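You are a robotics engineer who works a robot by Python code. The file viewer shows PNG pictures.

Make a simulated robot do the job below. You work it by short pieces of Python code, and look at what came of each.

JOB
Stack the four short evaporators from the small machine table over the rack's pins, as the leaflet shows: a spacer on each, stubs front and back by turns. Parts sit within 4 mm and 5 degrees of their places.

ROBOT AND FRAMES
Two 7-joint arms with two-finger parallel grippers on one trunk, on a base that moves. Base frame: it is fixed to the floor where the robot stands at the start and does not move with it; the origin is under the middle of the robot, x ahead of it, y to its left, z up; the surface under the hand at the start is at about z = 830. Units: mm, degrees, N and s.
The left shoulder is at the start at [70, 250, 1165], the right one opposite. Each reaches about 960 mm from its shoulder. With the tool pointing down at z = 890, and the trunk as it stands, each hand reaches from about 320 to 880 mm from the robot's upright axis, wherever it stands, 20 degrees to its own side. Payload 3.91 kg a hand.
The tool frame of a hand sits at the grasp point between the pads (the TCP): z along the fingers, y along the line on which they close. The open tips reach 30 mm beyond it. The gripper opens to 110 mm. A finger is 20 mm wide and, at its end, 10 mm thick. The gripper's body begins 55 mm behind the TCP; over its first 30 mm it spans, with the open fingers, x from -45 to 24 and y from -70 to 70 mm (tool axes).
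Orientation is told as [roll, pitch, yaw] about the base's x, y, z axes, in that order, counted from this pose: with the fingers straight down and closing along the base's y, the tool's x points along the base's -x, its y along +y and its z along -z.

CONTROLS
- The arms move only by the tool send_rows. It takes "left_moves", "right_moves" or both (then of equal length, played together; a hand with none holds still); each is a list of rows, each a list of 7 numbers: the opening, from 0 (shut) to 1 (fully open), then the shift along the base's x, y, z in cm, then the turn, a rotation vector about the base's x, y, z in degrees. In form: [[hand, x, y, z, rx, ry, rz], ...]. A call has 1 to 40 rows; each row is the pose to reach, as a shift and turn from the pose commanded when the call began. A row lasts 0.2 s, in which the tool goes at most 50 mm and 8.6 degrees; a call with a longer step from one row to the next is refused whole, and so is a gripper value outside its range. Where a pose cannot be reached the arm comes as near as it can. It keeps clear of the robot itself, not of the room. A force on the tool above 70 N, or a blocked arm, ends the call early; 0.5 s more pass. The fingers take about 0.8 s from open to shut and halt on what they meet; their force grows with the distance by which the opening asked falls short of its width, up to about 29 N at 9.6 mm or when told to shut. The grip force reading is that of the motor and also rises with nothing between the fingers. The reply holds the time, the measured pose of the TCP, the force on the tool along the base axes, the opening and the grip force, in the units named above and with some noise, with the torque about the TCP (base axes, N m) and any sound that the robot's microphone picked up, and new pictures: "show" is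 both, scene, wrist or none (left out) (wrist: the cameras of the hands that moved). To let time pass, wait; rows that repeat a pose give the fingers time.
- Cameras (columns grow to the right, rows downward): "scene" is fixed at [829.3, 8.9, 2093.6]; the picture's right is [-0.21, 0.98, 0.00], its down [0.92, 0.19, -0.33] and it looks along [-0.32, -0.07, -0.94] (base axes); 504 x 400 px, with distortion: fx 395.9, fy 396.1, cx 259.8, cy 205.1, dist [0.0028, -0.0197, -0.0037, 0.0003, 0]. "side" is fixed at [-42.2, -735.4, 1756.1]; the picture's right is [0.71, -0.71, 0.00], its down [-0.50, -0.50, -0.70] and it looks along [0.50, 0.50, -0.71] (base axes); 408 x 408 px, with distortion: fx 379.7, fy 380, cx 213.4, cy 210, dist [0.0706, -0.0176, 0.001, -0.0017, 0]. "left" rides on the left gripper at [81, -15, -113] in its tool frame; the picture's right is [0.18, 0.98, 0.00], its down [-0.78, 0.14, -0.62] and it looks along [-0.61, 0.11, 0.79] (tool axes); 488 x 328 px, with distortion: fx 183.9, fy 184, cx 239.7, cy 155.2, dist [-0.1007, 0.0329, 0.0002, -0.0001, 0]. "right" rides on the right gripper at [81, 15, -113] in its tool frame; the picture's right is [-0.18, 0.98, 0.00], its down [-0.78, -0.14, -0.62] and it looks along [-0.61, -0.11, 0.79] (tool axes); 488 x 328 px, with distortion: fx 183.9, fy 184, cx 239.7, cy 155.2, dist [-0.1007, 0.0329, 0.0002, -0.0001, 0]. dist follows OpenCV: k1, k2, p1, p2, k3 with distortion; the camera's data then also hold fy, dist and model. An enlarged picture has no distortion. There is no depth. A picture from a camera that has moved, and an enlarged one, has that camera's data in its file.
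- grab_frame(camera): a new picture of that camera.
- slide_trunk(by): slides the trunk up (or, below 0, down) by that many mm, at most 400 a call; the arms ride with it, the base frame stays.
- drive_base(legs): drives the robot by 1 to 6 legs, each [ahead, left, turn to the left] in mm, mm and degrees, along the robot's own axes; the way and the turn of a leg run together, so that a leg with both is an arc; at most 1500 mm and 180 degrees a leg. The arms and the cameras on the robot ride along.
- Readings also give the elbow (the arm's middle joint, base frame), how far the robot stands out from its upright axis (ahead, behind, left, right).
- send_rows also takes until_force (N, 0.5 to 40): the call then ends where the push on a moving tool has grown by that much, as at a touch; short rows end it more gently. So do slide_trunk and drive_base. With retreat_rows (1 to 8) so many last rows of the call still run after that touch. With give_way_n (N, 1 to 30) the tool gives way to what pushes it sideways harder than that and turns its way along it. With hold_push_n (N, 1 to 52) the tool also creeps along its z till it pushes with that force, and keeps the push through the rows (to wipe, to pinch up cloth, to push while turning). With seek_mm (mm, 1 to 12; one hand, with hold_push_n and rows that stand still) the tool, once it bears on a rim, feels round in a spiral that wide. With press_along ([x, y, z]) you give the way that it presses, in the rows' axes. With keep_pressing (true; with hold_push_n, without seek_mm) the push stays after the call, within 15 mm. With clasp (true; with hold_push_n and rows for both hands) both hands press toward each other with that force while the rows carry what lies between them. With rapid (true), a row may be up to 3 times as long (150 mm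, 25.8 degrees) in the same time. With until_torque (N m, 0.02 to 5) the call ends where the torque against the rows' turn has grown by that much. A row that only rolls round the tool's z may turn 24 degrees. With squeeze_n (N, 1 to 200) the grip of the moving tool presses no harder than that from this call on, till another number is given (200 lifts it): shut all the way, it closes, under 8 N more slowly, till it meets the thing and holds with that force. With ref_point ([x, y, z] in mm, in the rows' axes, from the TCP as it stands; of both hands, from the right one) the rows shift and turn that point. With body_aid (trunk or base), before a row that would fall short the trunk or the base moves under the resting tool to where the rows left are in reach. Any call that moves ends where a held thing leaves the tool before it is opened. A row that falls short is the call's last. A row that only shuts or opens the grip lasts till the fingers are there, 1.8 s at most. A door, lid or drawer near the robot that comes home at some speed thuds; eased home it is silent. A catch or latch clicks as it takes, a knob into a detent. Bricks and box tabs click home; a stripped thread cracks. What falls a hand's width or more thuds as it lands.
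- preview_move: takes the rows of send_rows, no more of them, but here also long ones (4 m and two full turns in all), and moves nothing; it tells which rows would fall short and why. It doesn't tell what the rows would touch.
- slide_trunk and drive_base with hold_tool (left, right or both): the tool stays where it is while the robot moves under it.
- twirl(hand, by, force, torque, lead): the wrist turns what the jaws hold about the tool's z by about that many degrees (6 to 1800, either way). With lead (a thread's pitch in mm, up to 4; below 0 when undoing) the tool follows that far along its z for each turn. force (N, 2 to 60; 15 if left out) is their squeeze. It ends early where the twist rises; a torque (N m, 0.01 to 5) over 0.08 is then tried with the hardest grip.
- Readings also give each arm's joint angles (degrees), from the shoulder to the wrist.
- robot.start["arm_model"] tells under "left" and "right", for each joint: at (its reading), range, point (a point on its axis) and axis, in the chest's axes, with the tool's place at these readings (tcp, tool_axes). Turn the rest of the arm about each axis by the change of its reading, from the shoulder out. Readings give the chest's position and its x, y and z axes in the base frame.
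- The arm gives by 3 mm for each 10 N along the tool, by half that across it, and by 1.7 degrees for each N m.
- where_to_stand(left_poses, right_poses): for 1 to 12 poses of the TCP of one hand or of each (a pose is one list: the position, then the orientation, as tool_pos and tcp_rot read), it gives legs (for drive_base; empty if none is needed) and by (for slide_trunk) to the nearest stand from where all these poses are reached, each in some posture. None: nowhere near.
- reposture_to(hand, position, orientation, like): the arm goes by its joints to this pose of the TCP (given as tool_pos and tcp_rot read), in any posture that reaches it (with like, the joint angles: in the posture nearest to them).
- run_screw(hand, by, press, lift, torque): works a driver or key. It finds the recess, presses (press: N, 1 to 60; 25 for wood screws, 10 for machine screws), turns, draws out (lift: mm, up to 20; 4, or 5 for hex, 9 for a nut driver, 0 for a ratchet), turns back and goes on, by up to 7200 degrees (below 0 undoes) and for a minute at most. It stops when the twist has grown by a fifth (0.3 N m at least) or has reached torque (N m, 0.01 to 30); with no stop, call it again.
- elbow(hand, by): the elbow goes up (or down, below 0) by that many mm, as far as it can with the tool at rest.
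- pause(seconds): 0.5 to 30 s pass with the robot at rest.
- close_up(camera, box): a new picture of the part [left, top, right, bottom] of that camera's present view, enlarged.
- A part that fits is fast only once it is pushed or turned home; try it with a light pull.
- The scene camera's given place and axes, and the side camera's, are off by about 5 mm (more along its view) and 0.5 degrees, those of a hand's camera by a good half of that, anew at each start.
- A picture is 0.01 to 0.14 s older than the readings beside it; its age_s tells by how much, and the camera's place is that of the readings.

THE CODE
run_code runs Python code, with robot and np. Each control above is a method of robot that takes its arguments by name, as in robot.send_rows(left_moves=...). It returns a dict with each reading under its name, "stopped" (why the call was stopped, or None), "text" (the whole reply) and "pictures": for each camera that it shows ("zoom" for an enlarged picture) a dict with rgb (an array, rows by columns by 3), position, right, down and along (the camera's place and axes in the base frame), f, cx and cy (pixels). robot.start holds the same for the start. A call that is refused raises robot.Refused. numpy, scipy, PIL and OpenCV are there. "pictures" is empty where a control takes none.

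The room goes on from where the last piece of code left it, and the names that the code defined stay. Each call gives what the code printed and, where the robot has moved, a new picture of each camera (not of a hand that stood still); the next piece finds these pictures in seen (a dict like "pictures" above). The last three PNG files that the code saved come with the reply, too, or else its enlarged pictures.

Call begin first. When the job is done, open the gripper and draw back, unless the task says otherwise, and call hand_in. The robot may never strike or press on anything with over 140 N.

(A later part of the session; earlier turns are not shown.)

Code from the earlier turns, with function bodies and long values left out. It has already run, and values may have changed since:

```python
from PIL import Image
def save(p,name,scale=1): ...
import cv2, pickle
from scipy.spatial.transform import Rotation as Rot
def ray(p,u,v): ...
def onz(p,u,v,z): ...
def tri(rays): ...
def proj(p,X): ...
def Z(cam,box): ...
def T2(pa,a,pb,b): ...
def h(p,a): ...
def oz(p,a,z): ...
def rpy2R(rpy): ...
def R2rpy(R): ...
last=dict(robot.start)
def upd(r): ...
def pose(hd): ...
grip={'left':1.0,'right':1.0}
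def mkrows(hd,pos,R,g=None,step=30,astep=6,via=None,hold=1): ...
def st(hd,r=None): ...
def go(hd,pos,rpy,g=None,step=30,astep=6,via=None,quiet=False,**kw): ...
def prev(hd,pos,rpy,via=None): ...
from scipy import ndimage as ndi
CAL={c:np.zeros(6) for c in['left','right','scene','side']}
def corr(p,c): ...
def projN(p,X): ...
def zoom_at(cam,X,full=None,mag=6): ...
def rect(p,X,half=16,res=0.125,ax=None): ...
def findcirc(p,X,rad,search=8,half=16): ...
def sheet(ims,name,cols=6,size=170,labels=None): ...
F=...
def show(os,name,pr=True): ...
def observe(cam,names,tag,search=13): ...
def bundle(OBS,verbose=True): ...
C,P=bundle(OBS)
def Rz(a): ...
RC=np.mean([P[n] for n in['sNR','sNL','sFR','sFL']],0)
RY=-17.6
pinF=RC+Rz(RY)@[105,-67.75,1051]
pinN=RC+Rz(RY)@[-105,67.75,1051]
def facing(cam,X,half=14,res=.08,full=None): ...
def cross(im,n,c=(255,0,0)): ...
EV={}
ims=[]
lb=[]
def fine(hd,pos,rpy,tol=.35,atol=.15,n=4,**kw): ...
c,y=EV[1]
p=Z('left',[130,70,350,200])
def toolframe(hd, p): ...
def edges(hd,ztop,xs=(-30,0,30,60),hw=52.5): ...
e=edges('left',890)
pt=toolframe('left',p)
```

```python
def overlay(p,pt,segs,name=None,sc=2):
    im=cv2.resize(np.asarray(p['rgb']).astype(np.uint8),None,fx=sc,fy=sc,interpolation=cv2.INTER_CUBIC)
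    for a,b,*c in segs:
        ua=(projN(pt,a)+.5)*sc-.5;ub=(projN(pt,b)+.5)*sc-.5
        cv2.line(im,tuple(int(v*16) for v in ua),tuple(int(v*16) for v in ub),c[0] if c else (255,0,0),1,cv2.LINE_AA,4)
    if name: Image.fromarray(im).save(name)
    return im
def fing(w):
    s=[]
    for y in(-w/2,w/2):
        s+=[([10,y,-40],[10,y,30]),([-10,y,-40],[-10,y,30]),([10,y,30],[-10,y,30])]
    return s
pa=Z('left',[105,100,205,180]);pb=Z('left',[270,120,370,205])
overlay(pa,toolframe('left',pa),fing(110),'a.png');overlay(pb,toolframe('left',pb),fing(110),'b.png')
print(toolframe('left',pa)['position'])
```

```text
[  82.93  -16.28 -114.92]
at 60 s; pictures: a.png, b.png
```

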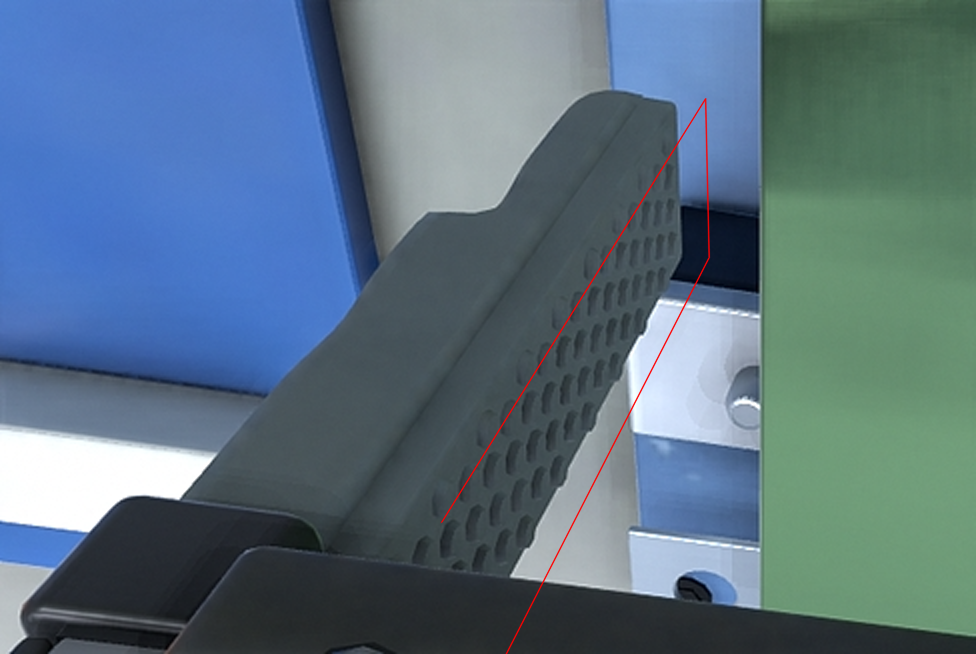

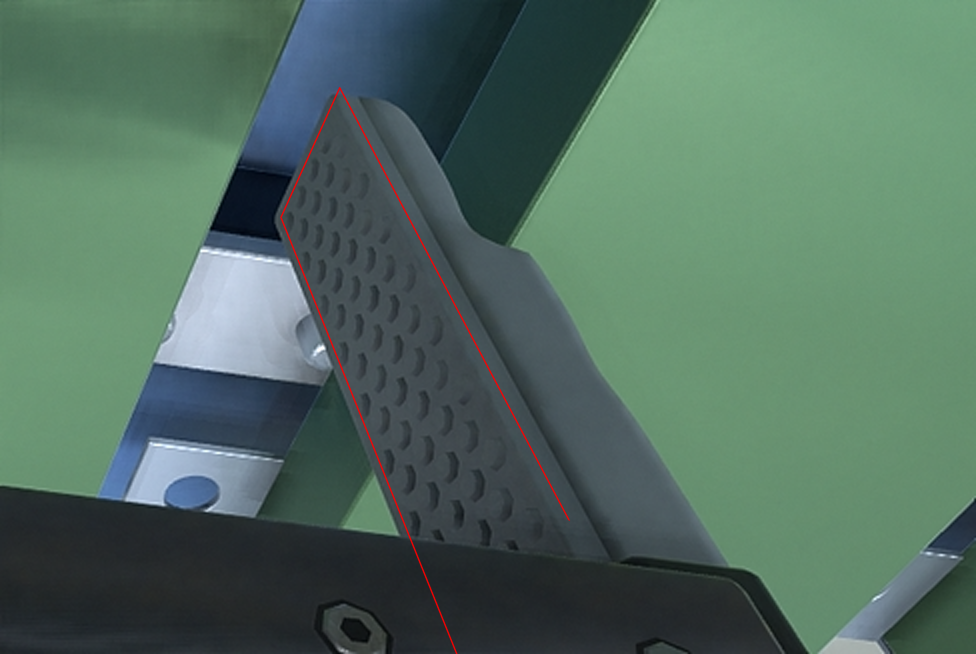

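```python
def setgrip(hd,g,n=5,**kw):
    grip[hd]=g
    r=upd(robot.send_rows(**{hd+'_moves':[[g,0,0,0,0,0,0]]*n},**kw));st(hd);return r
setgrip('left',0.0);setgrip('right',0.0)
pa=Z('left',[200,100,300,190]);pb=Z('right',[188,100,288,190])
overlay(pa,toolframe('left',pa),fing(0),'a.png');overlay(pb,toolframe('right',pb),fing(0),'b.png')
ta,tb=toolframe('left',pa),toolframe('right',pb)
print(ta['position'],tb['position'])
setgrip('left',1.0);setgrip('right',1.0)
```

```text
left pos [500.5, -44.6, 935.2] rot [-0.5, -0.1, -17.6] F [-0.6, 0.4, 0.2] T [-0.03, -0.01, -0.02] w 0.1 gf 20.2 
    q [84.4, 9.3, -113.2, 94.5, 81.8, -66.1, 70.5] elbow [465.1, 296.2, 1278.2] stop None
right pos [420.9, -521.4, 1139.6] rot [-0.1, 0.3, -59.9] F [0.5, 0.6, 0.5] T [0.0, 0.0, -0.01] w 0.0 gf 20.6 
    q [82.8, 92.7, -81.7, 116.6, -89.0, 90.8, -96.2] elbow [71.0, -650.7, 1324.3] stop None
[  83.53  -15.41 -114.9 ] [  80.76   14.09 -110.79]
left pos [498.1, -44.2, 934.9] rot [0.0, -0.3, -17.7] F [-0.1, 0.1, -0.3] T [0.0, 0.0, -0.01] w 109.9 gf 0.1 
    q [84.4, 9.2, -113.3, 94.7, 81.4, -66.3, 70.9] elbow [467.2, 295.6, 1276.1] stop None
right pos [420.6, -521.4, 1139.4] rot [0.2, 0.1, -60.0] F [0.4, 1.0, -0.4] T [-0.03, -0.02, -0.02] w 110.0 gf 0.0 
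    q [82.7, 92.9, -81.6, 116.8, -89.3, 90.5, -96.1] elbow [71.3, -651.1, 1325.9] stop None
at 68 s; pictures: scene, side, a.png, b.png
```

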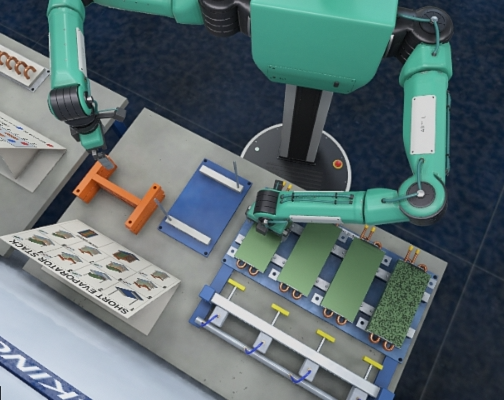

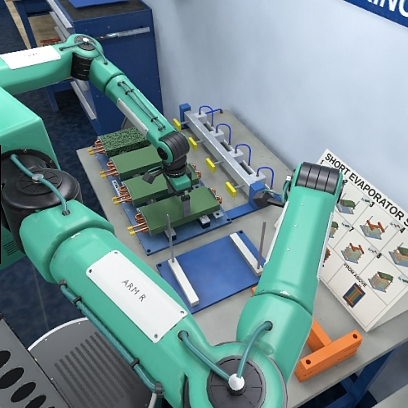

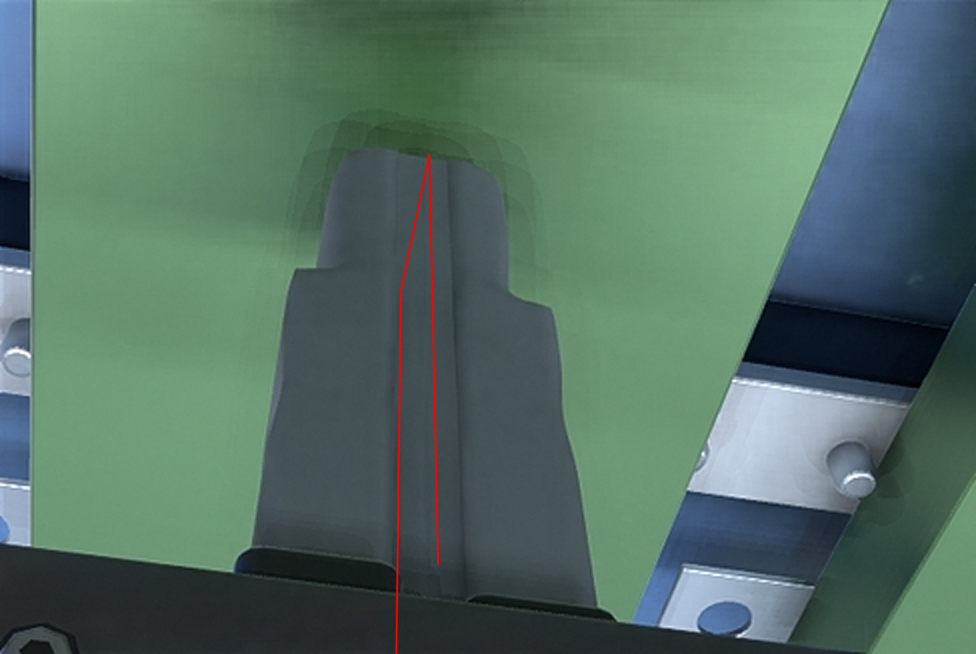

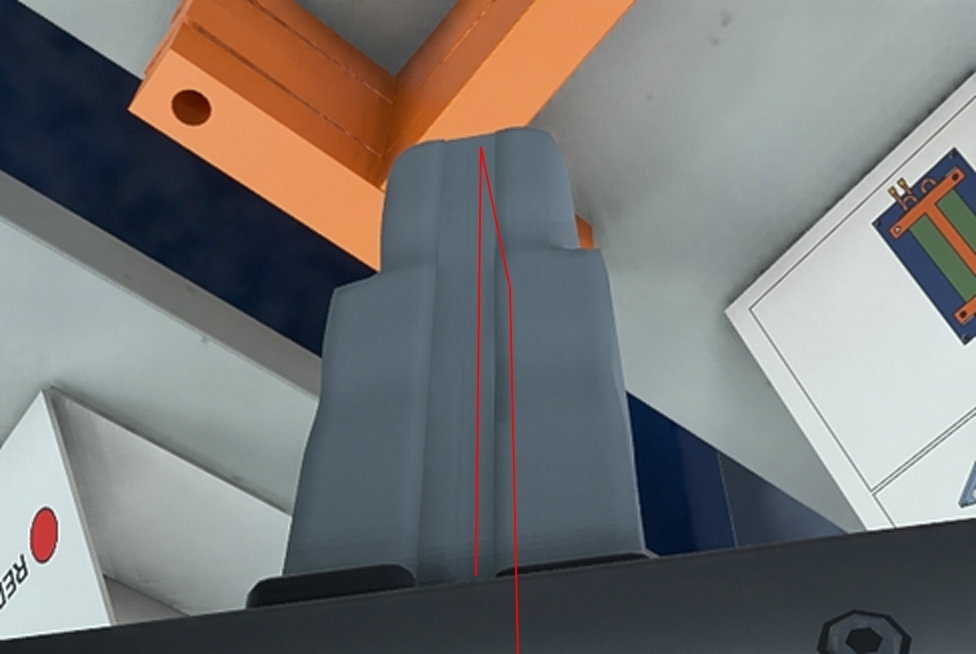

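```python
def mount(hd):
    s=1 if hd=='left' else -1
    az=np.arctan2(15,81);t=np.radians(38)
    al=np.array([-np.sin(t)*np.cos(az),s*np.sin(t)*np.sin(az),np.cos(t)]);ri=np.array([s*np.sin(az),np.cos(az),0])
    return np.array([81,-s*15,-113.]),np.array([ri,np.cross(al,ri),al]).T
def campose(hd,p):
    m,Rm=mount(hd);Rn=np.array([p['right'],p['down'],p['along']],float).T;u,_,vt=np.linalg.svd(Rn);Rn=u@vt
    R=Rn@Rm.T;return np.array(p['position'])-R@m,R
FOFF={'left':-0.9,'right':-0.4}
def edges(hd,ztop,xs=(0,60),hw=52.5):
    full=robot.grab_frame(camera=hd)['pictures'][hd];pos,R=campose(hd,full);out=[]
    for s in(-1,1):
        for x in xs:
            X=pos+R@[x,s*hw+FOFF[hd],(ztop-pos[2])/R[2,2]];X[2]=ztop
            p=zoom_at(hd,X,full)
            if p is None: continue
            im,n,res,e1,e2=rect(corr(p,CAL[hd]),X,6,.1,(R[:,1]*[1,1,0],R[:,0]*[1,1,0]))
            f=im[n-30:n+30].astype(float).mean(0);gr=(f[:,1]-f[:,2])/(f.sum(1)+1)
            g=-s*ndi.gaussian_filter1d(gr,1.5,order=1);j=g.argmax()
            out.append((s,x,s*hw+(j-n)*res,im))
    return out,pos,R
def rel(hd,d,rv=(0,0,0),n=1,hold=1,g=None,**kw):
    g=grip[hd] if g is None else g;grip[hd]=g
    rows=[[g,*(np.array(d,float)*i/n/10),*(np.array(rv,float)*i/n)] for i in range(1,n+1)];rows+=[rows[-1]]*hold
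    return upd(robot.send_rows(**{hd+'_moves':[[float(x) for x in r] for r in rows]},**kw))
U=Rz(RY)
for d in[0,0,0,3,-3,3,-3,0]:
    r=rel('left',[0,0,d]);e,pos,R=edges('left',890,xs=(30,))
    print(d,'read',U.T@(np.array(r['left_tool_pos'])-EV[1][0]),r['left_tcp_rot'],'cam',U.T@(pos-EV[1][0]),R2rpy(R),'vis y %.2f w %.2f'%(-(e[0][2]+e[1][2])/2,e[1][2]-e[0][2]),r['chest position'])
```

```text
0 read [-1.69 -1.27 70.03] [0.0, -0.3, -17.7] cam [-2.32 -2.18 70.32] [ -0.01  -0.34 -17.92] vis y -2.55 w 105.90 [4.2, -1.7, 1321.8]
0 read [-1.69 -1.27 69.93] [0.0, -0.3, -17.7] cam [-2.32 -2.16 70.32] [ -0.01  -0.34 -17.92] vis y -2.55 w 105.90 [4.2, -1.7, 1321.8]
0 read [-1.69 -1.27 70.03] [0.0, -0.3, -17.7] cam [-2.32 -2.18 70.32] [ -0.01  -0.34 -17.91] vis y -2.55 w 105.90 [4.2, -1.7, 1321.8]
3 read [ 2.44 -2.05 72.83] [0.0, -0.3, -17.7] cam [-0.4  -0.82 71.61] [  0.11  -0.32 -17.87] vis y -2.00 w 104.60 [4.2, -1.7, 1321.8]
-3 read [ 0.33 -1.36 69.53] [0.0, -0.3, -17.7] cam [-0.42 -1.94 68.95] [ -0.08  -0.24 -17.84] vis y -2.30 w 105.00 [4.2, -1.7, 1321.8]
3 read [-1.1  -1.81 72.43] [0.0, -0.3, -17.8] cam [-1.   -0.86 72.75] [ -0.12  -0.25 -17.92] vis y -1.70 w 105.20 [4.2, -1.6, 1321.8]
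-3 read [-0.99 -0.83 71.03] [0.0, -0.3, -17.7] cam [-0.9  -2.15 69.61] [ -0.07  -0.28 -17.86] vis y -1.85 w 105.30 [4.3, -1.7, 1321.8]
0 read [-1.18 -0.89 71.13] [0.0, -0.3, -17.7] cam [-0.95 -2.29 69.73] [ -0.07  -0.29 -17.88] vis y -1.90 w 105.20 [4.2, -1.7, 1321.8]
at 72 s; pictures: scene, side, 308_zoom.png, 311_zoom.png, 312_zoom.png
```

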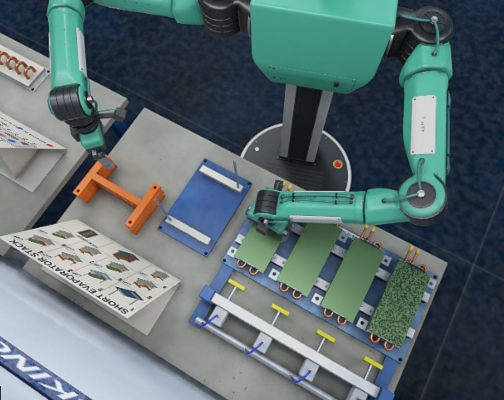

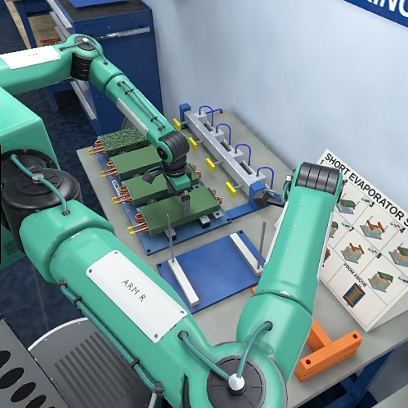

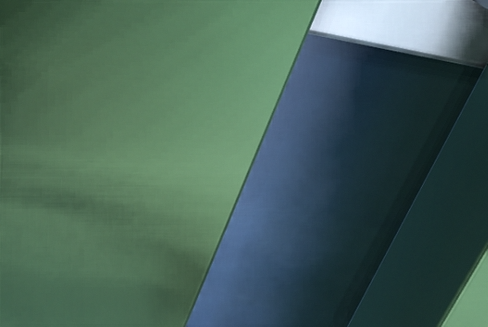

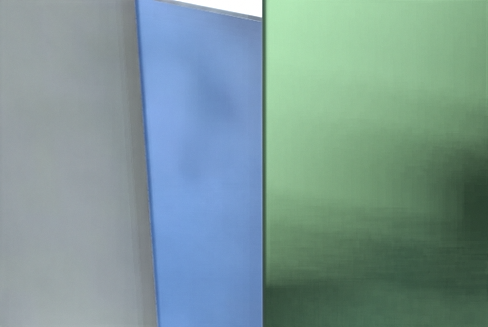

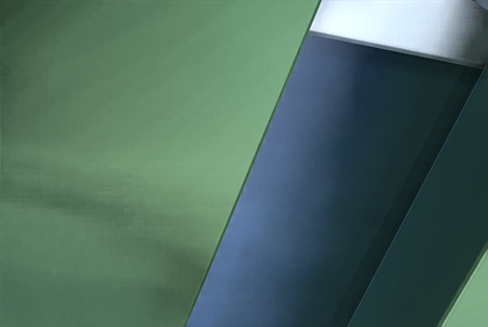

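```python
def est(hd):
    full=robot.grab_frame(camera=hd)['pictures'][hd];pc,Rc=campose(hd,full);pr,Rr=pose(hd)
    return .78*pc+.22*pr, Rot.from_matrix([Rc,Rr]).mean().as_matrix()
def rows_for(hd,d,rv,g,step,astep,hold=1):
    n=int(max(1,np.ceil(np.linalg.norm(d)/step),np.ceil(np.linalg.norm(rv)/astep)))
    return n
def mv(hd,pos,rpy,step=30,astep=6,via=None,quiet=False,**kw):
    R=rpy2R(rpy) if np.ndim(rpy)==1 else rpy
    p0,Rc=est(hd);d=np.array(pos,float)-p0
    rv=Rot.from_matrix(R@Rc.T).as_rotvec(degrees=True)
    if via is not None and rv@np.array(via)<0: rv=rv-360*rv/np.linalg.norm(rv)
    n=int(max(1,np.ceil(np.linalg.norm(d)/step),np.ceil(np.linalg.norm(rv)/astep)))
    r=rel(hd,d,rv,n,**kw)
    if not quiet or r['stopped']: st(hd)
    if r['stopped'] or 'short' in r['text']: print(r['text'][:500])
    return r
rel('left',U@[1.0,2.0,-9],[0.08,.27,.22],n=2)
e,pos,R=edges('left',890,xs=(0,60));print([(a[0],a[1],round(a[2],2)) for a in e],U.T@(pos-EV[1][0]),R2rpy(R))
off=np.mean([a[2] for a in e]);print('off',off)
if abs(off)<.8:
    r=rel('left',[0,0,-14],n=4,until_force=4);st('left')
    if not r['stopped']:
        r=rel('left',[0,0,-25.5],n=5,until_force=4);st('left')
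    print(est('left')[0])
```

```text
[(-1, 0, np.float64(-51.8)), (-1, 60, np.float64(-52.1)), (1, 0, np.float64(53.5)), (1, 60, np.float64(53.2))] [-0.21 -1.13 61.16] [ -0.33   0.13 -17.87]
off 0.6999999999999993
left pos [500.1, -41.5, 912.2] rot [-0.2, 0.1, -17.6] F [-0.8, -0.4, 0.4] T [0.0, 0.01, 0.02] w 109.9 gf 0.1 
    q [82.1, 8.8, -114.5, 92.3, 80.3, -64.7, 69.8] elbow [463.9, 291.6, 1265.4] stop None
left pos [500.0, -43.0, 885.1] rot [-0.2, 0.1, -17.6] F [0.4, 0.6, 0.0] T [0.0, 0.02, -0.03] w 109.9 gf 0.0 
    q [79.4, 8.0, -115.4, 89.8, 78.5, -63.3, 69.3] elbow [458.6, 289.1, 1245.3] stop None
[499.85 -43.44 884.93]
at 75 s; pictures: scene, left, side, 317_zoom.png, 318_zoom.png, 319_zoom.png
```

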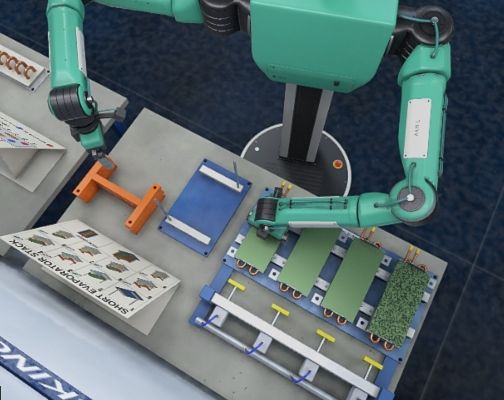

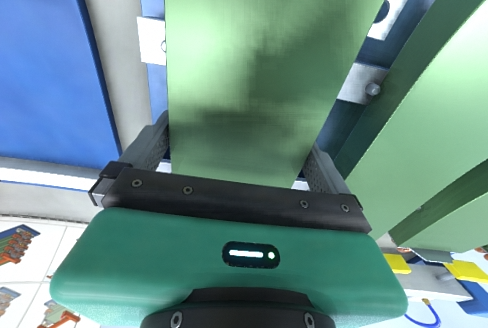

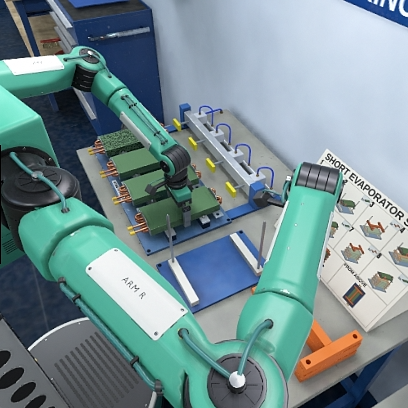

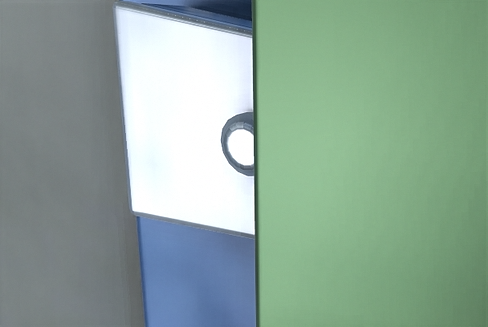

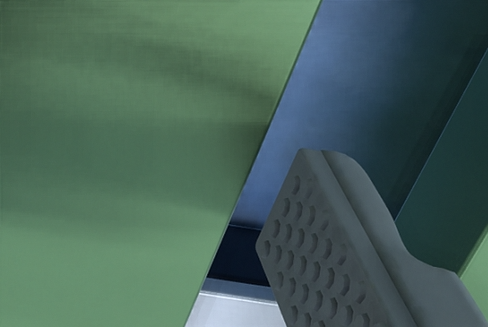

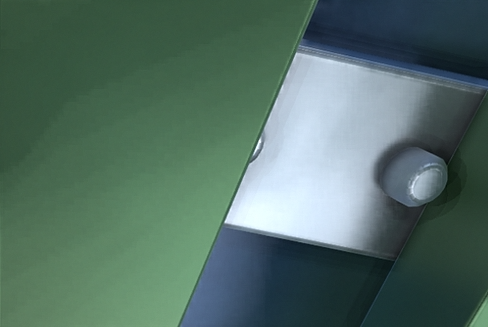

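```python
setgrip('left',0.0,n=6,squeeze_n=26)
r=upd(robot.pause(seconds=1));st('left')
G1=est('left');print(G1[0],R2rpy(G1[1]))
r=rel('left',[0,0,18],n=6,hold=3);st('left')
r=upd(robot.pause(seconds=1));st('left');print(est('left')[0])
save(Z('side',[120,150,240,270]),'a.png',2)
```

```text
left pos [500.3, -43.1, 885.2] rot [-0.1, 0.0, -17.5] F [0.1, 1.7, 0.9] T [-0.17, 0.3, -0.04] w 105.8 gf 26.9 
    q [79.5, 7.9, -115.5, 89.9, 78.1, -63.3, 69.6] elbow [462.2, 287.0, 1247.3] stop None
left pos [500.3, -43.1, 885.2] rot [-0.1, 0.0, -17.5] F [-0.3, 0.4, -0.3] T [-0.06, 0.11, -0.02] w 105.8 gf 26.7 
    q [79.5, 7.9, -115.5, 89.9, 78.1, -63.3, 69.6] elbow [462.2, 287.0, 1247.3] stop None
[499.86 -43.09 884.88] [ -0.05  -0.07 -17.72]
left pos [501.6, -41.0, 904.3] rot [-0.1, 0.2, -17.6] F [0.6, -0.4, -4.1] T [0.0, 0.05, 0.02] w 105.8 gf 26.8 
    q [80.9, 8.7, -114.4, 91.5, 79.1, -64.7, 69.7] elbow [463.8, 291.4, 1256.4] stop None
left pos [501.4, -41.2, 904.3] rot [-0.1, 0.2, -17.6] F [0.4, 0.1, -3.6] T [-0.03, 0.0, 0.0] w 105.8 gf 26.8 
    q [80.9, 8.7, -114.4, 91.6, 79.1, -64.7, 69.7] elbow [463.8, 291.4, 1256.4] stop None
[501.6  -41.46 902.37]
at 81 s; pictures: scene, left, side, a.png
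```

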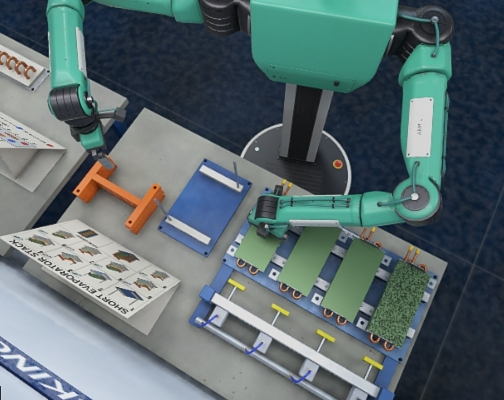

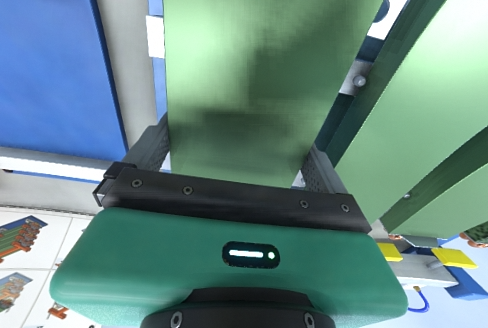

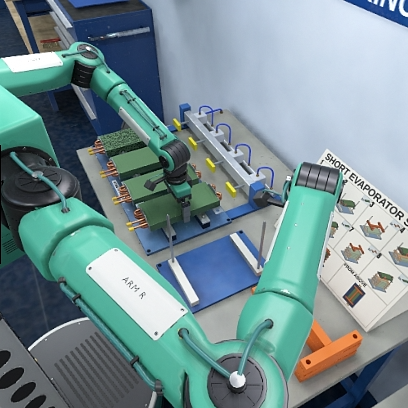

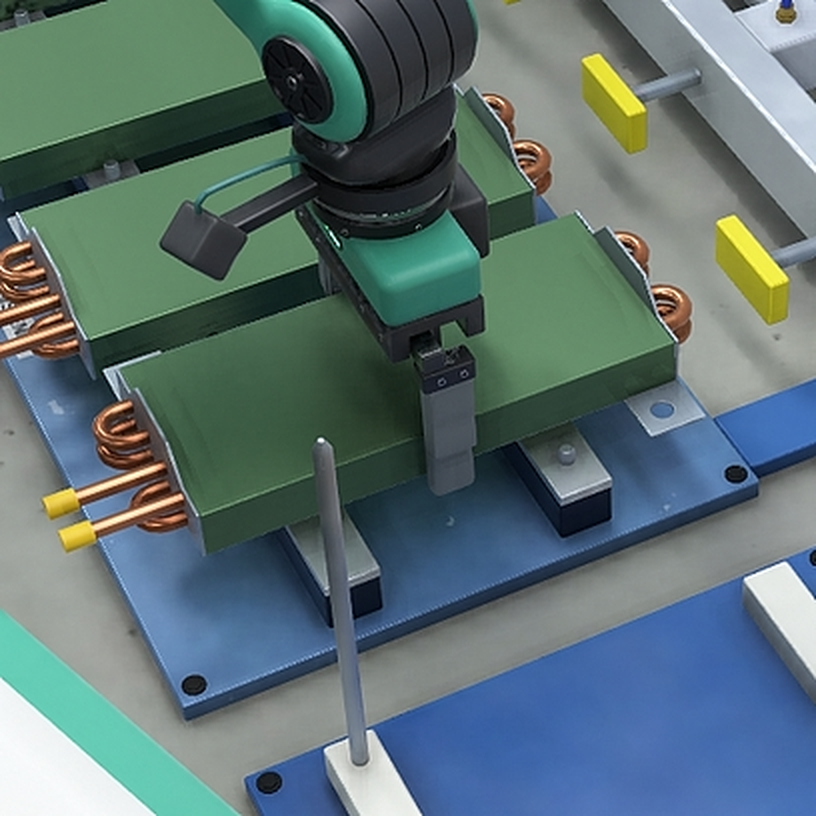

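```python
c=EV[1][0]
mv('left',[c[0],c[1],1110],[0,0,RY],step=25)
mv('left',[RC[0],RC[1],1110],[0,0,RY],step=25)
mv('left',[RC[0],RC[1],1082],[0,0,RY],step=8)
print(est('left')[0],R2rpy(est('left')[1]))
def holecheck(hd,dz,cams=('scene','side'),name='a.png',which='FN',search=6):
    pos,R=est(hd);z=pos[2]+dz;out={};ims=[];lb=[]
    for nm,pin in[('F',pinF),('N',pinN)]:
        if nm not in which: continue
        X=np.array([pin[0],pin[1],z]);rays=[]
        for cam in cams:
            p=zoom_at(cam,X)
            if p is None: continue
            o=findcirc(p,X,5.6,search,half=20);ims.append(o['vis']);lb.append(f"{nm} {cam} {o['inl']:.2f}")
            print(nm,cam,'hole-pin (rack axes)',U.T@(o['P']-X),'r %.2f inl %.2f'%(o['r'],o['inl']))
            if o['inl']>.8: rays.append(ray(corr(p,CAL[cam]),*o['uv']))
        if len(rays)>1:
            T,er=tri(rays);out[nm]=T;print(nm,'tri',U.T@(T-pin),er,'dz to tcp %.1f'%(T[2]-pos[2]))
    sheet(ims,name,4,260,lb);return out
holecheck('left',-20)
```

```text
left pos [499.5, -42.5, 1109.2] rot [-0.1, 0.2, -17.6] F [0.4, 0.0, -2.9] T [0.0, -0.02, -0.04] w 105.8 gf 27.0 
    q [98.8, 13.0, -102.7, 102.2, 96.2, -77.7, 70.0] elbow [458.8, 322.1, 1373.9] stop None
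left pos [435.1, -271.8, 1113.1] rot [0.0, -0.5, -17.2] F [-0.2, 0.6, -3.0] T [0.01, -0.03, 0.01] w 105.8 gf 27.1 
    q [96.4, -19.5, -99.4, 76.1, 98.2, -80.1, 77.3] elbow [442.1, 95.8, 1366.0] stop None
left pos [440.5, -269.3, 1083.4] rot [-0.1, 0.1, -17.5] F [0.2, 0.2, -2.9] T [-0.04, 0.02, 0.05] w 105.8 gf 26.5 
    q [93.5, -19.4, -101.4, 75.3, 96.4, -78.5, 76.3] elbow [436.4, 98.6, 1342.1] stop None
[ 439.13 -268.97 1082.29] [ -0.13   0.08 -17.56]
F scene hole-pin (rack axes) [1.8  0.96 0.  ] r 5.71 inl 0.86
F side hole-pin (rack axes) [ 1.39 -1.    0.  ] r 5.54 inl 0.83
F tri [1.87 0.17 9.97] [0.37, 0.37] dz to tcp -21.3
N scene hole-pin (rack axes) [ 0.67 -5.67  0.  ] r 4.87 inl 0.40
N side hole-pin (rack axes) [-0.22 -5.77  0.  ] r 5.05 inl 0.60
at 87 s; pictures: scene, left, side, a.png
```

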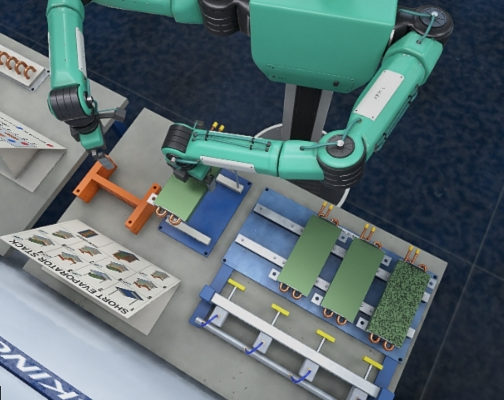

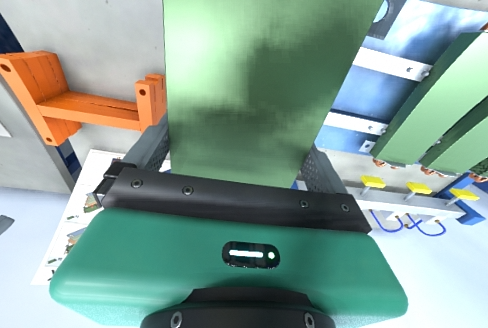

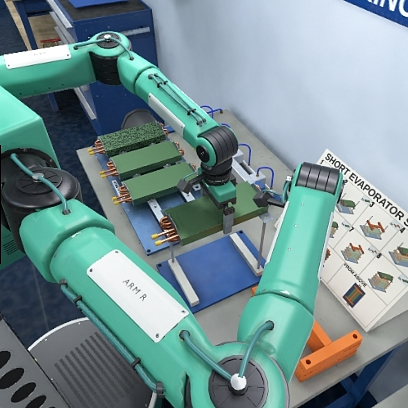

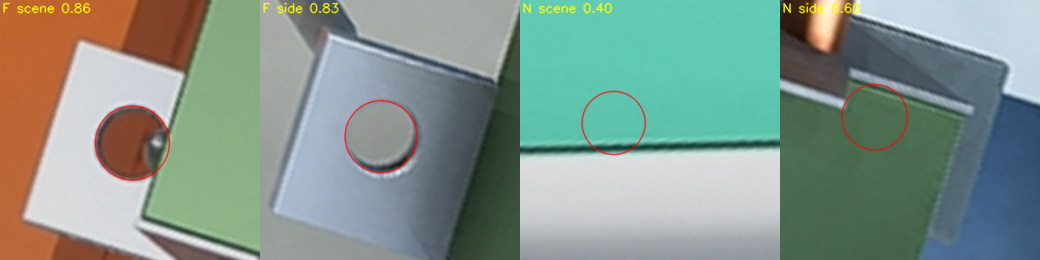

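```python
pinF=pinF+[-1.2,-0.1,0];pinN=pinN+[-0.5,0.1,0];RC=(pinF+pinN)/2*[1,1,0]
rel('left',U@[-2.6,-0.4,-6.5],n=2);st('left');print(est('left')[0],R2rpy(est('left')[1]))
holecheck('left',-20.8,which='F')
def tipviews(cams=('scene','side'),name='b.png',half=22,dz=0):
    ims=[];lb=[]
    for nm,X in[('F',pinF),('N',pinN)]:
        for cam in cams:
            im,m=facing(cam,X+[0,0,dz],half=half,res=half/150)
            if im is not None: ims.append(im);lb.append(nm+cam)
    sheet(ims,name,len(cams),301,lb)
tipviews()
e,pos,R=edges('left',est('left')[0][2]+5,xs=(0,40,75));print([(a[0],a[1],round(a[2],2)) for a in e])
```

```text
left pos [438.4, -269.5, 1076.5] rot [0.0, 0.0, -17.5] F [-0.3, -0.1, -2.5] T [-0.02, 0.0, 0.02] w 105.8 gf 27.1 
    q [93.1, -19.5, -101.8, 75.5, 96.0, -78.2, 76.6] elbow [442.5, 98.3, 1339.8] stop None
[ 437.85 -268.99 1076.35] [  0.     0.03 -17.62]
F scene hole-pin (rack axes) [0.75 0.1  0.  ] r 5.73 inl 0.81
F side hole-pin (rack axes) [2.03 0.34 0.  ] r 5.54 inl 0.88
F tri [1.24 0.1  5.18] [0.47, 0.47] dz to tcp -20.2
[(-1, 0, np.float64(-52.1)), (-1, 40, np.float64(-52.3)), (-1, 75, np.float64(-52.5)), (1, 0, np.float64(52.6)), (1, 40, np.float64(52.4)), (1, 75, np.float64(52.4))]
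at 88 s; pictures: scene, left, side, a.png, b.png
```

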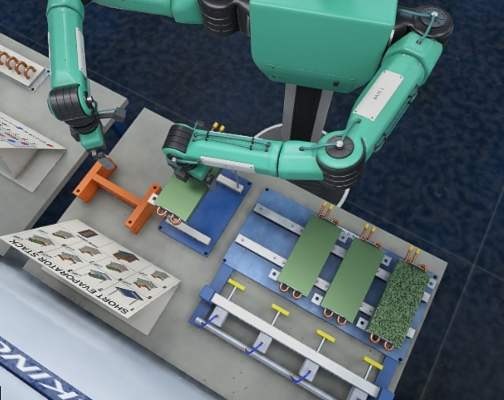

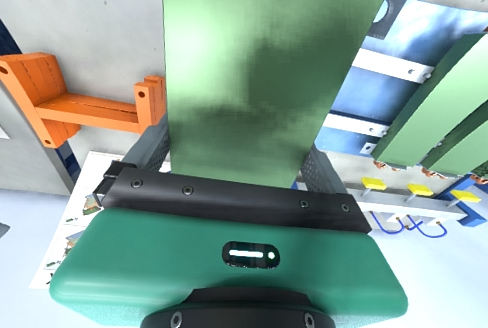

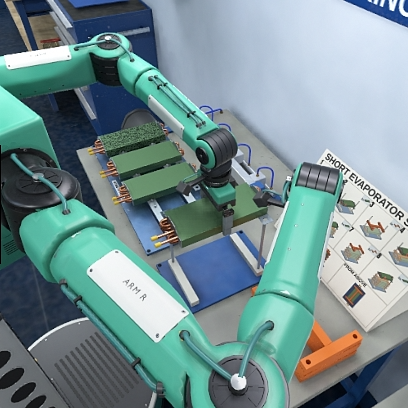

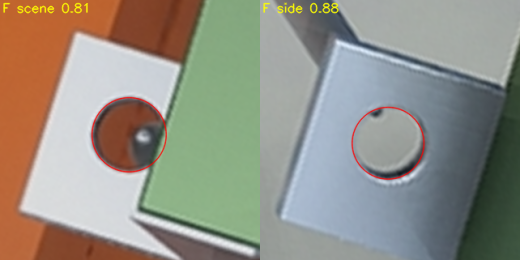

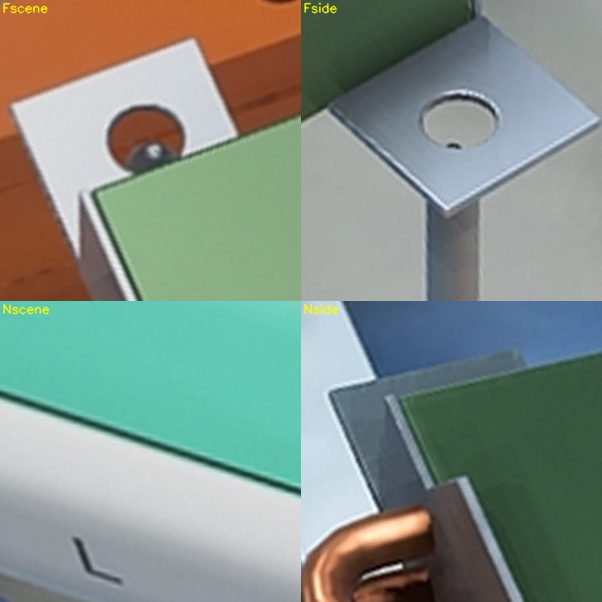

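```python
rel('left',U@[-0.9,0,0],[0,0,-.15])
r=rel('left',[0,0,-20],n=10,until_force=3);st('left');print(r['text'][:200]);print(U.T@(est('left')[0]-RC),R2rpy(est('left')[1]))
tipviews()
```

```text
left pos [437.4, -268.4, 1057.0] rot [0.0, 0.0, -17.5] F [0.5, 0.1, -4.0] T [-0.02, -0.02, -0.03] w 105.8 gf 26.7 
    q [92.2, -19.7, -103.6, 75.4, 95.6, -76.5, 76.8] elbow [440.0, 99.0, 1333.2] stop None
t: 90.8
left_tool_pos: [437.4, -268.4, 1057.0]
left_tcp_rot: [0.0, 0.0, -17.5]
left_wrist_force: [0.5, 0.1, -4.0]
left_ft_torque: [-0.02, -0.02, -0.03]
left_width: 105.8
left_gripper_force: 26.7
left_
[  -0.43    1.66 1056.02] [ -0.04   0.01 -17.62]
at 91 s; pictures: scene, left, side, b.png
```

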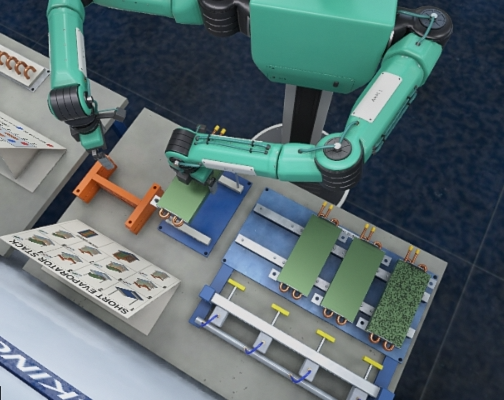

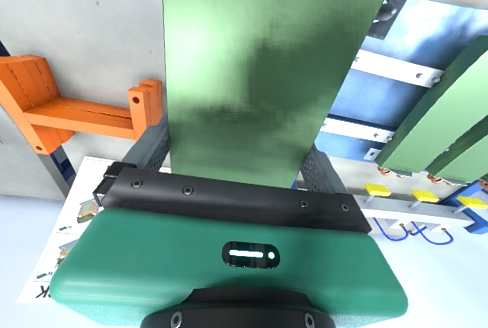

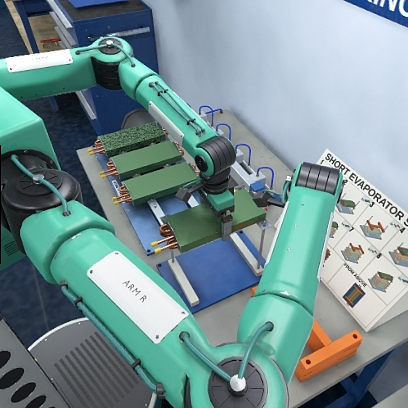

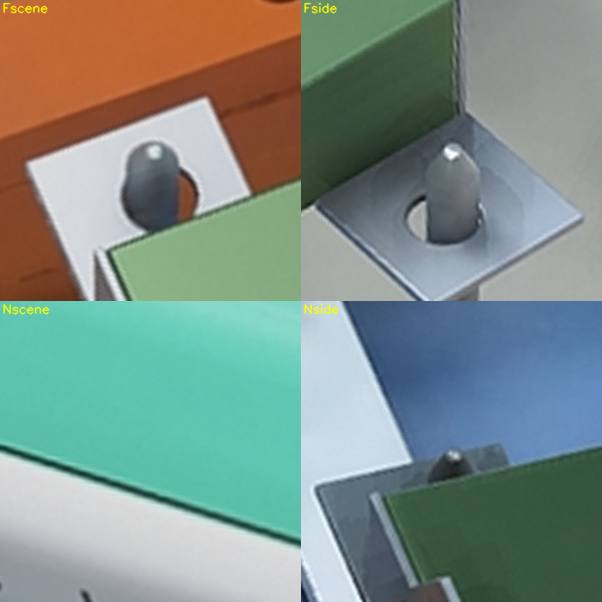

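```python
def armclear(hd):
    pos,R=pose(hd);w=pos-R[:,2]*190;e=np.array(last[hd+'_elbow']);out=[]
    for pin in(pinF,pinN):
        t=np.clip((pin-w)@(e-w)/((e-w)@(e-w)),0,1);out.append(round(float(np.linalg.norm(w+t*(e-w)-pin))))
    return out
def slide(hd,zend,off,yaw,stage=35,uf=4,row=5):
    while True:
        pos,R=est(hd)
        if pos[2]<zend+1.5: return True
        dz=max(zend-pos[2],-stage)
        tgt=RC+U@[off[0],off[1],0];d=(tgt-pos)*.55;d[2]=0
        if np.linalg.norm(d)>1.2: d*=1.2/np.linalg.norm(d)
        rv=Rot.from_matrix(rpy2R([0,0,yaw])@R.T).as_rotvec(degrees=True)*.5
        d[2]=dz
        r=rel(hd,d,rv,n=int(np.ceil(-dz/row)),hold=2,until_force=uf)
        pos,R=est(hd)
        print(U.T@(pos-RC),R2rpy(R),'F',U.T@np.array(r[hd+'_wrist_force']),'T',U.T@np.array(r[hd+'_ft_torque']),'arm-pin',armclear(hd),r['stopped'])
        if r['stopped']: return False
rel('left',[.5,-.8,0])
slide('left',915,(0,.4),RY)
tipviews(dz=-150,half=35)
```

```text
[  -0.59   -0.19 1020.85] [ -0.03  -0.01 -17.6 ] F [ 0.13 -0.07 -3.6 ] T [ 0.06 -0.    0.01] arm-pin [204, 198] None
[  0.53  -0.91 986.27] [  0.15   0.18 -17.69] F [-0.13 -0.25 -2.7 ] T [-0.    0.01  0.01] arm-pin [176, 169] None
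[  0.56   0.73 951.13] [  0.11   0.21 -17.61] F [ 0.79  0.15 -3.3 ] T [-0.01  0.02 -0.02] arm-pin [154, 140] None
[ -0.62   1.72 916.3 ] [ -0.03   0.2  -17.67] F [-0.73 -0.34 -3.8 ] T [ 0.   -0.01  0.03] arm-pin [136, 114] None
at 99 s; pictures: scene, left, side, b.png
```

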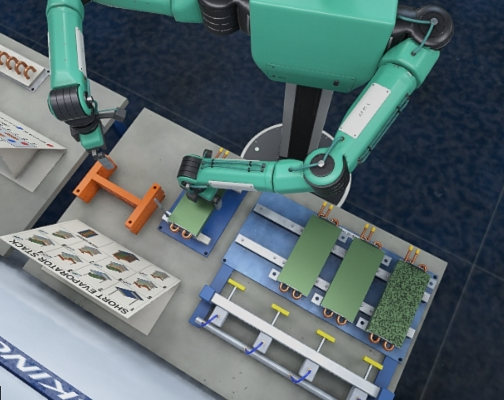

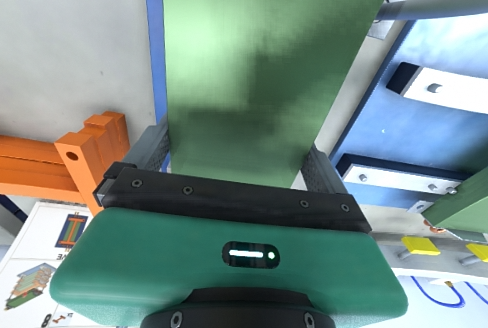

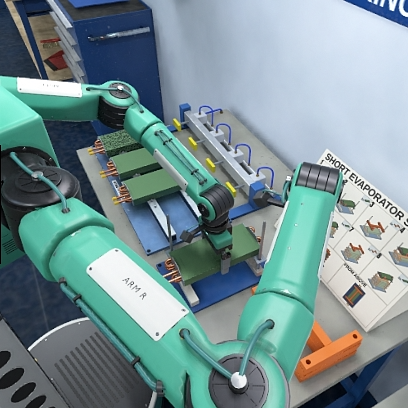

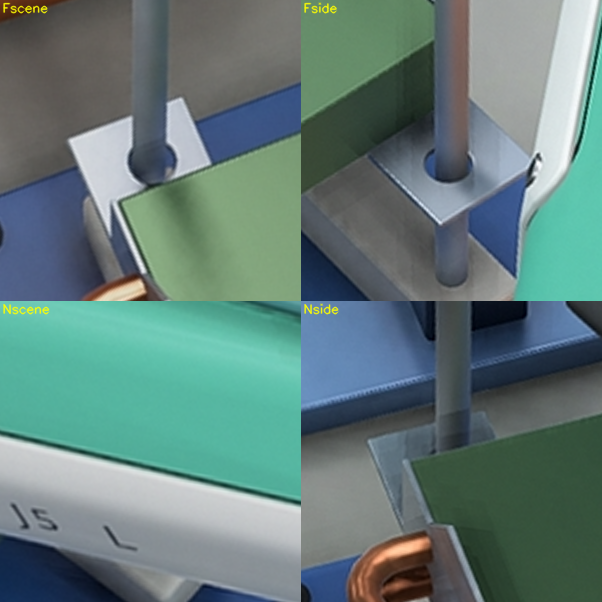

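```python
slide('left',880,(0,.2),RY,stage=20)
r=rel('left',[0,0,-12],n=12,until_force=3);st('left');print(r['text'][-300:])
r=upd(robot.pause(seconds=1));st('left');print(U.T@(est('left')[0]-RC),armclear('left'))
save(Z('side',[160,170,290,310]),'a.png',2)
```

```text
[  0.15  -0.37 895.02] [  0.02   0.18 -17.65] F [ 0.1   0.35 -3.4 ] T [0.01 0.03 0.  ] arm-pin [128, 99] None
[  0.65  -0.28 881.54] [ -0.01   0.21 -17.72] F [ 0.22 -0.03 -3.1 ] T [-0.01 -0.01 -0.03] arm-pin [125, 90] None
[  0.6    1.02 879.67] [ -0.09  -0.48 -17.69] F [-0.12  0.7  -2.8 ] T [0.02 0.01 0.01] arm-pin [127, 89] None
left pos [437.0, -271.5, 874.5] rot [-0.1, -0.3, -17.7] F [-0.1, -0.4, -2.8] T [0.06, 0.05, 0.03] w 105.8 gf 26.5 
    q [68.1, -21.9, -109.0, 61.3, 76.1, -71.2, 71.4] elbow [404.3, 82.8, 1186.6] stop stopped in row 8 (left hand): the force on the tool changed by as much as was asked; the commanded pose now lies on the row's line, as far along as the tool got
0.0, 290.0, 323.0, 723.0]
chest position: [3.4, -5.0, 1329.5]
chest axes: [[1.0, 0.0, -0.0032], [0.0, 1.0, 0.0032], [0.0032, -0.0032, 1.0]]
stopped in row 8 (left hand): the force on the tool changed by as much as was asked; the commanded pose now lies on the row's line, as far along as the tool got
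left pos [437.1, -271.3, 874.6] rot [-0.1, -0.3, -17.7] F [0.4, 0.0, -3.0] T [0.03, 0.05, 0.01] w 105.8 gf 26.8 
    q [68.1, -21.9, -109.0, 61.3, 76.0, -71.2, 71.4] elbow [404.3, 82.8, 1186.6] stop None
[ -0.49   0.18 873.05] [125, 84]
at 106 s; pictures: scene, left, side, a.png
```

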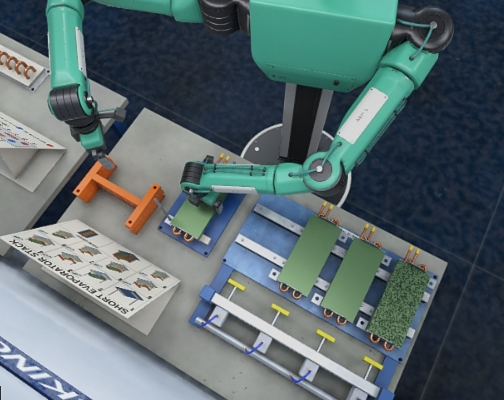

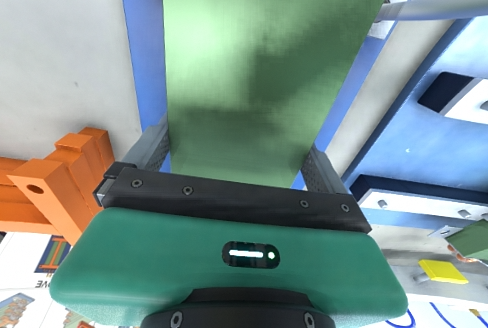

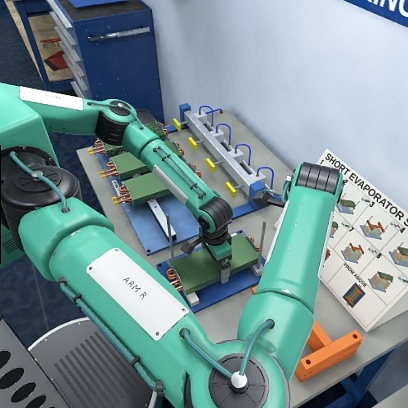

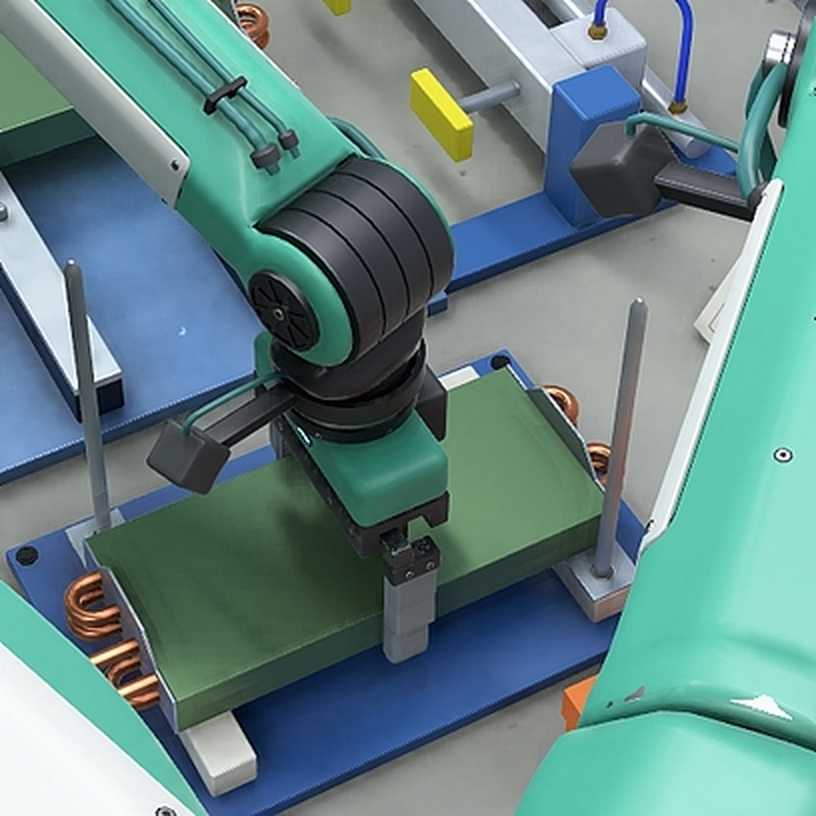

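```python
r=rel('left',[0,0,-1.0],hold=3);st('left')
setgrip('left',1.0,n=4)
r=rel('left',[0,0,45],n=9,until_force=4);st('left')
if not r['stopped']:
    r=rel('left',[0,0,190],n=10,until_force=8);st('left');print(U.T@(est('left')[0]-RC))
if not r['stopped']:
    c=EV[2][0];mv('left',[c[0],c[1],1110],[0,0,RY])
save(Z('scene',[150,150,260,260]),'a.png',2)
```

```text
left pos [437.2, -269.4, 874.2] rot [-0.1, -0.3, -17.7] F [-0.5, 0.1, -1.6] T [0.04, 0.02, -0.01] w 105.8 gf 26.9 
    q [68.1, -21.9, -109.0, 61.2, 76.1, -71.2, 71.3] elbow [404.3, 82.8, 1186.6] stop None
left pos [437.4, -268.9, 874.0] rot [-0.1, -0.3, -17.7] F [-0.2, 0.4, 1.3] T [0.01, -0.01, -0.01] w 110.3 gf 0.0 
    q [68.1, -21.9, -109.0, 61.1, 76.1, -71.3, 71.1] elbow [406.1, 84.5, 1187.0] stop None
left pos [436.2, -269.3, 918.5] rot [-0.1, -0.3, -17.7] F [0.9, 0.3, 1.0] T [0.0, 0.03, 0.01] w 110.3 gf 0.0 
    q [71.9, -20.5, -105.5, 66.4, 77.2, -75.1, 73.3] elbow [418.3, 91.3, 1212.6] stop None
left pos [437.2, -270.4, 1110.9] rot [-0.1, -0.3, -17.7] F [1.2, 1.1, -0.4] T [0.05, -0.02, 0.03] w 110.3 gf 0.0 
    q [87.8, -18.5, -91.7, 76.1, 87.8, -88.2, 77.2] elbow [442.3, 102.5, 1313.7] stop None
[  -0.3    -1.6  1109.11]
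left pos [545.9, 103.8, 1110.3] rot [-0.1, -0.3, -17.7] F [0.5, -0.2, 0.7] T [0.03, -0.02, -0.01] w 110.3 gf 0.1 
    q [88.5, 33.4, -92.0, 106.6, 87.7, -87.3, 55.6] elbow [416.5, 456.1, 1319.1] stop None
at 121 s; pictures: scene, left, side, a.png
```

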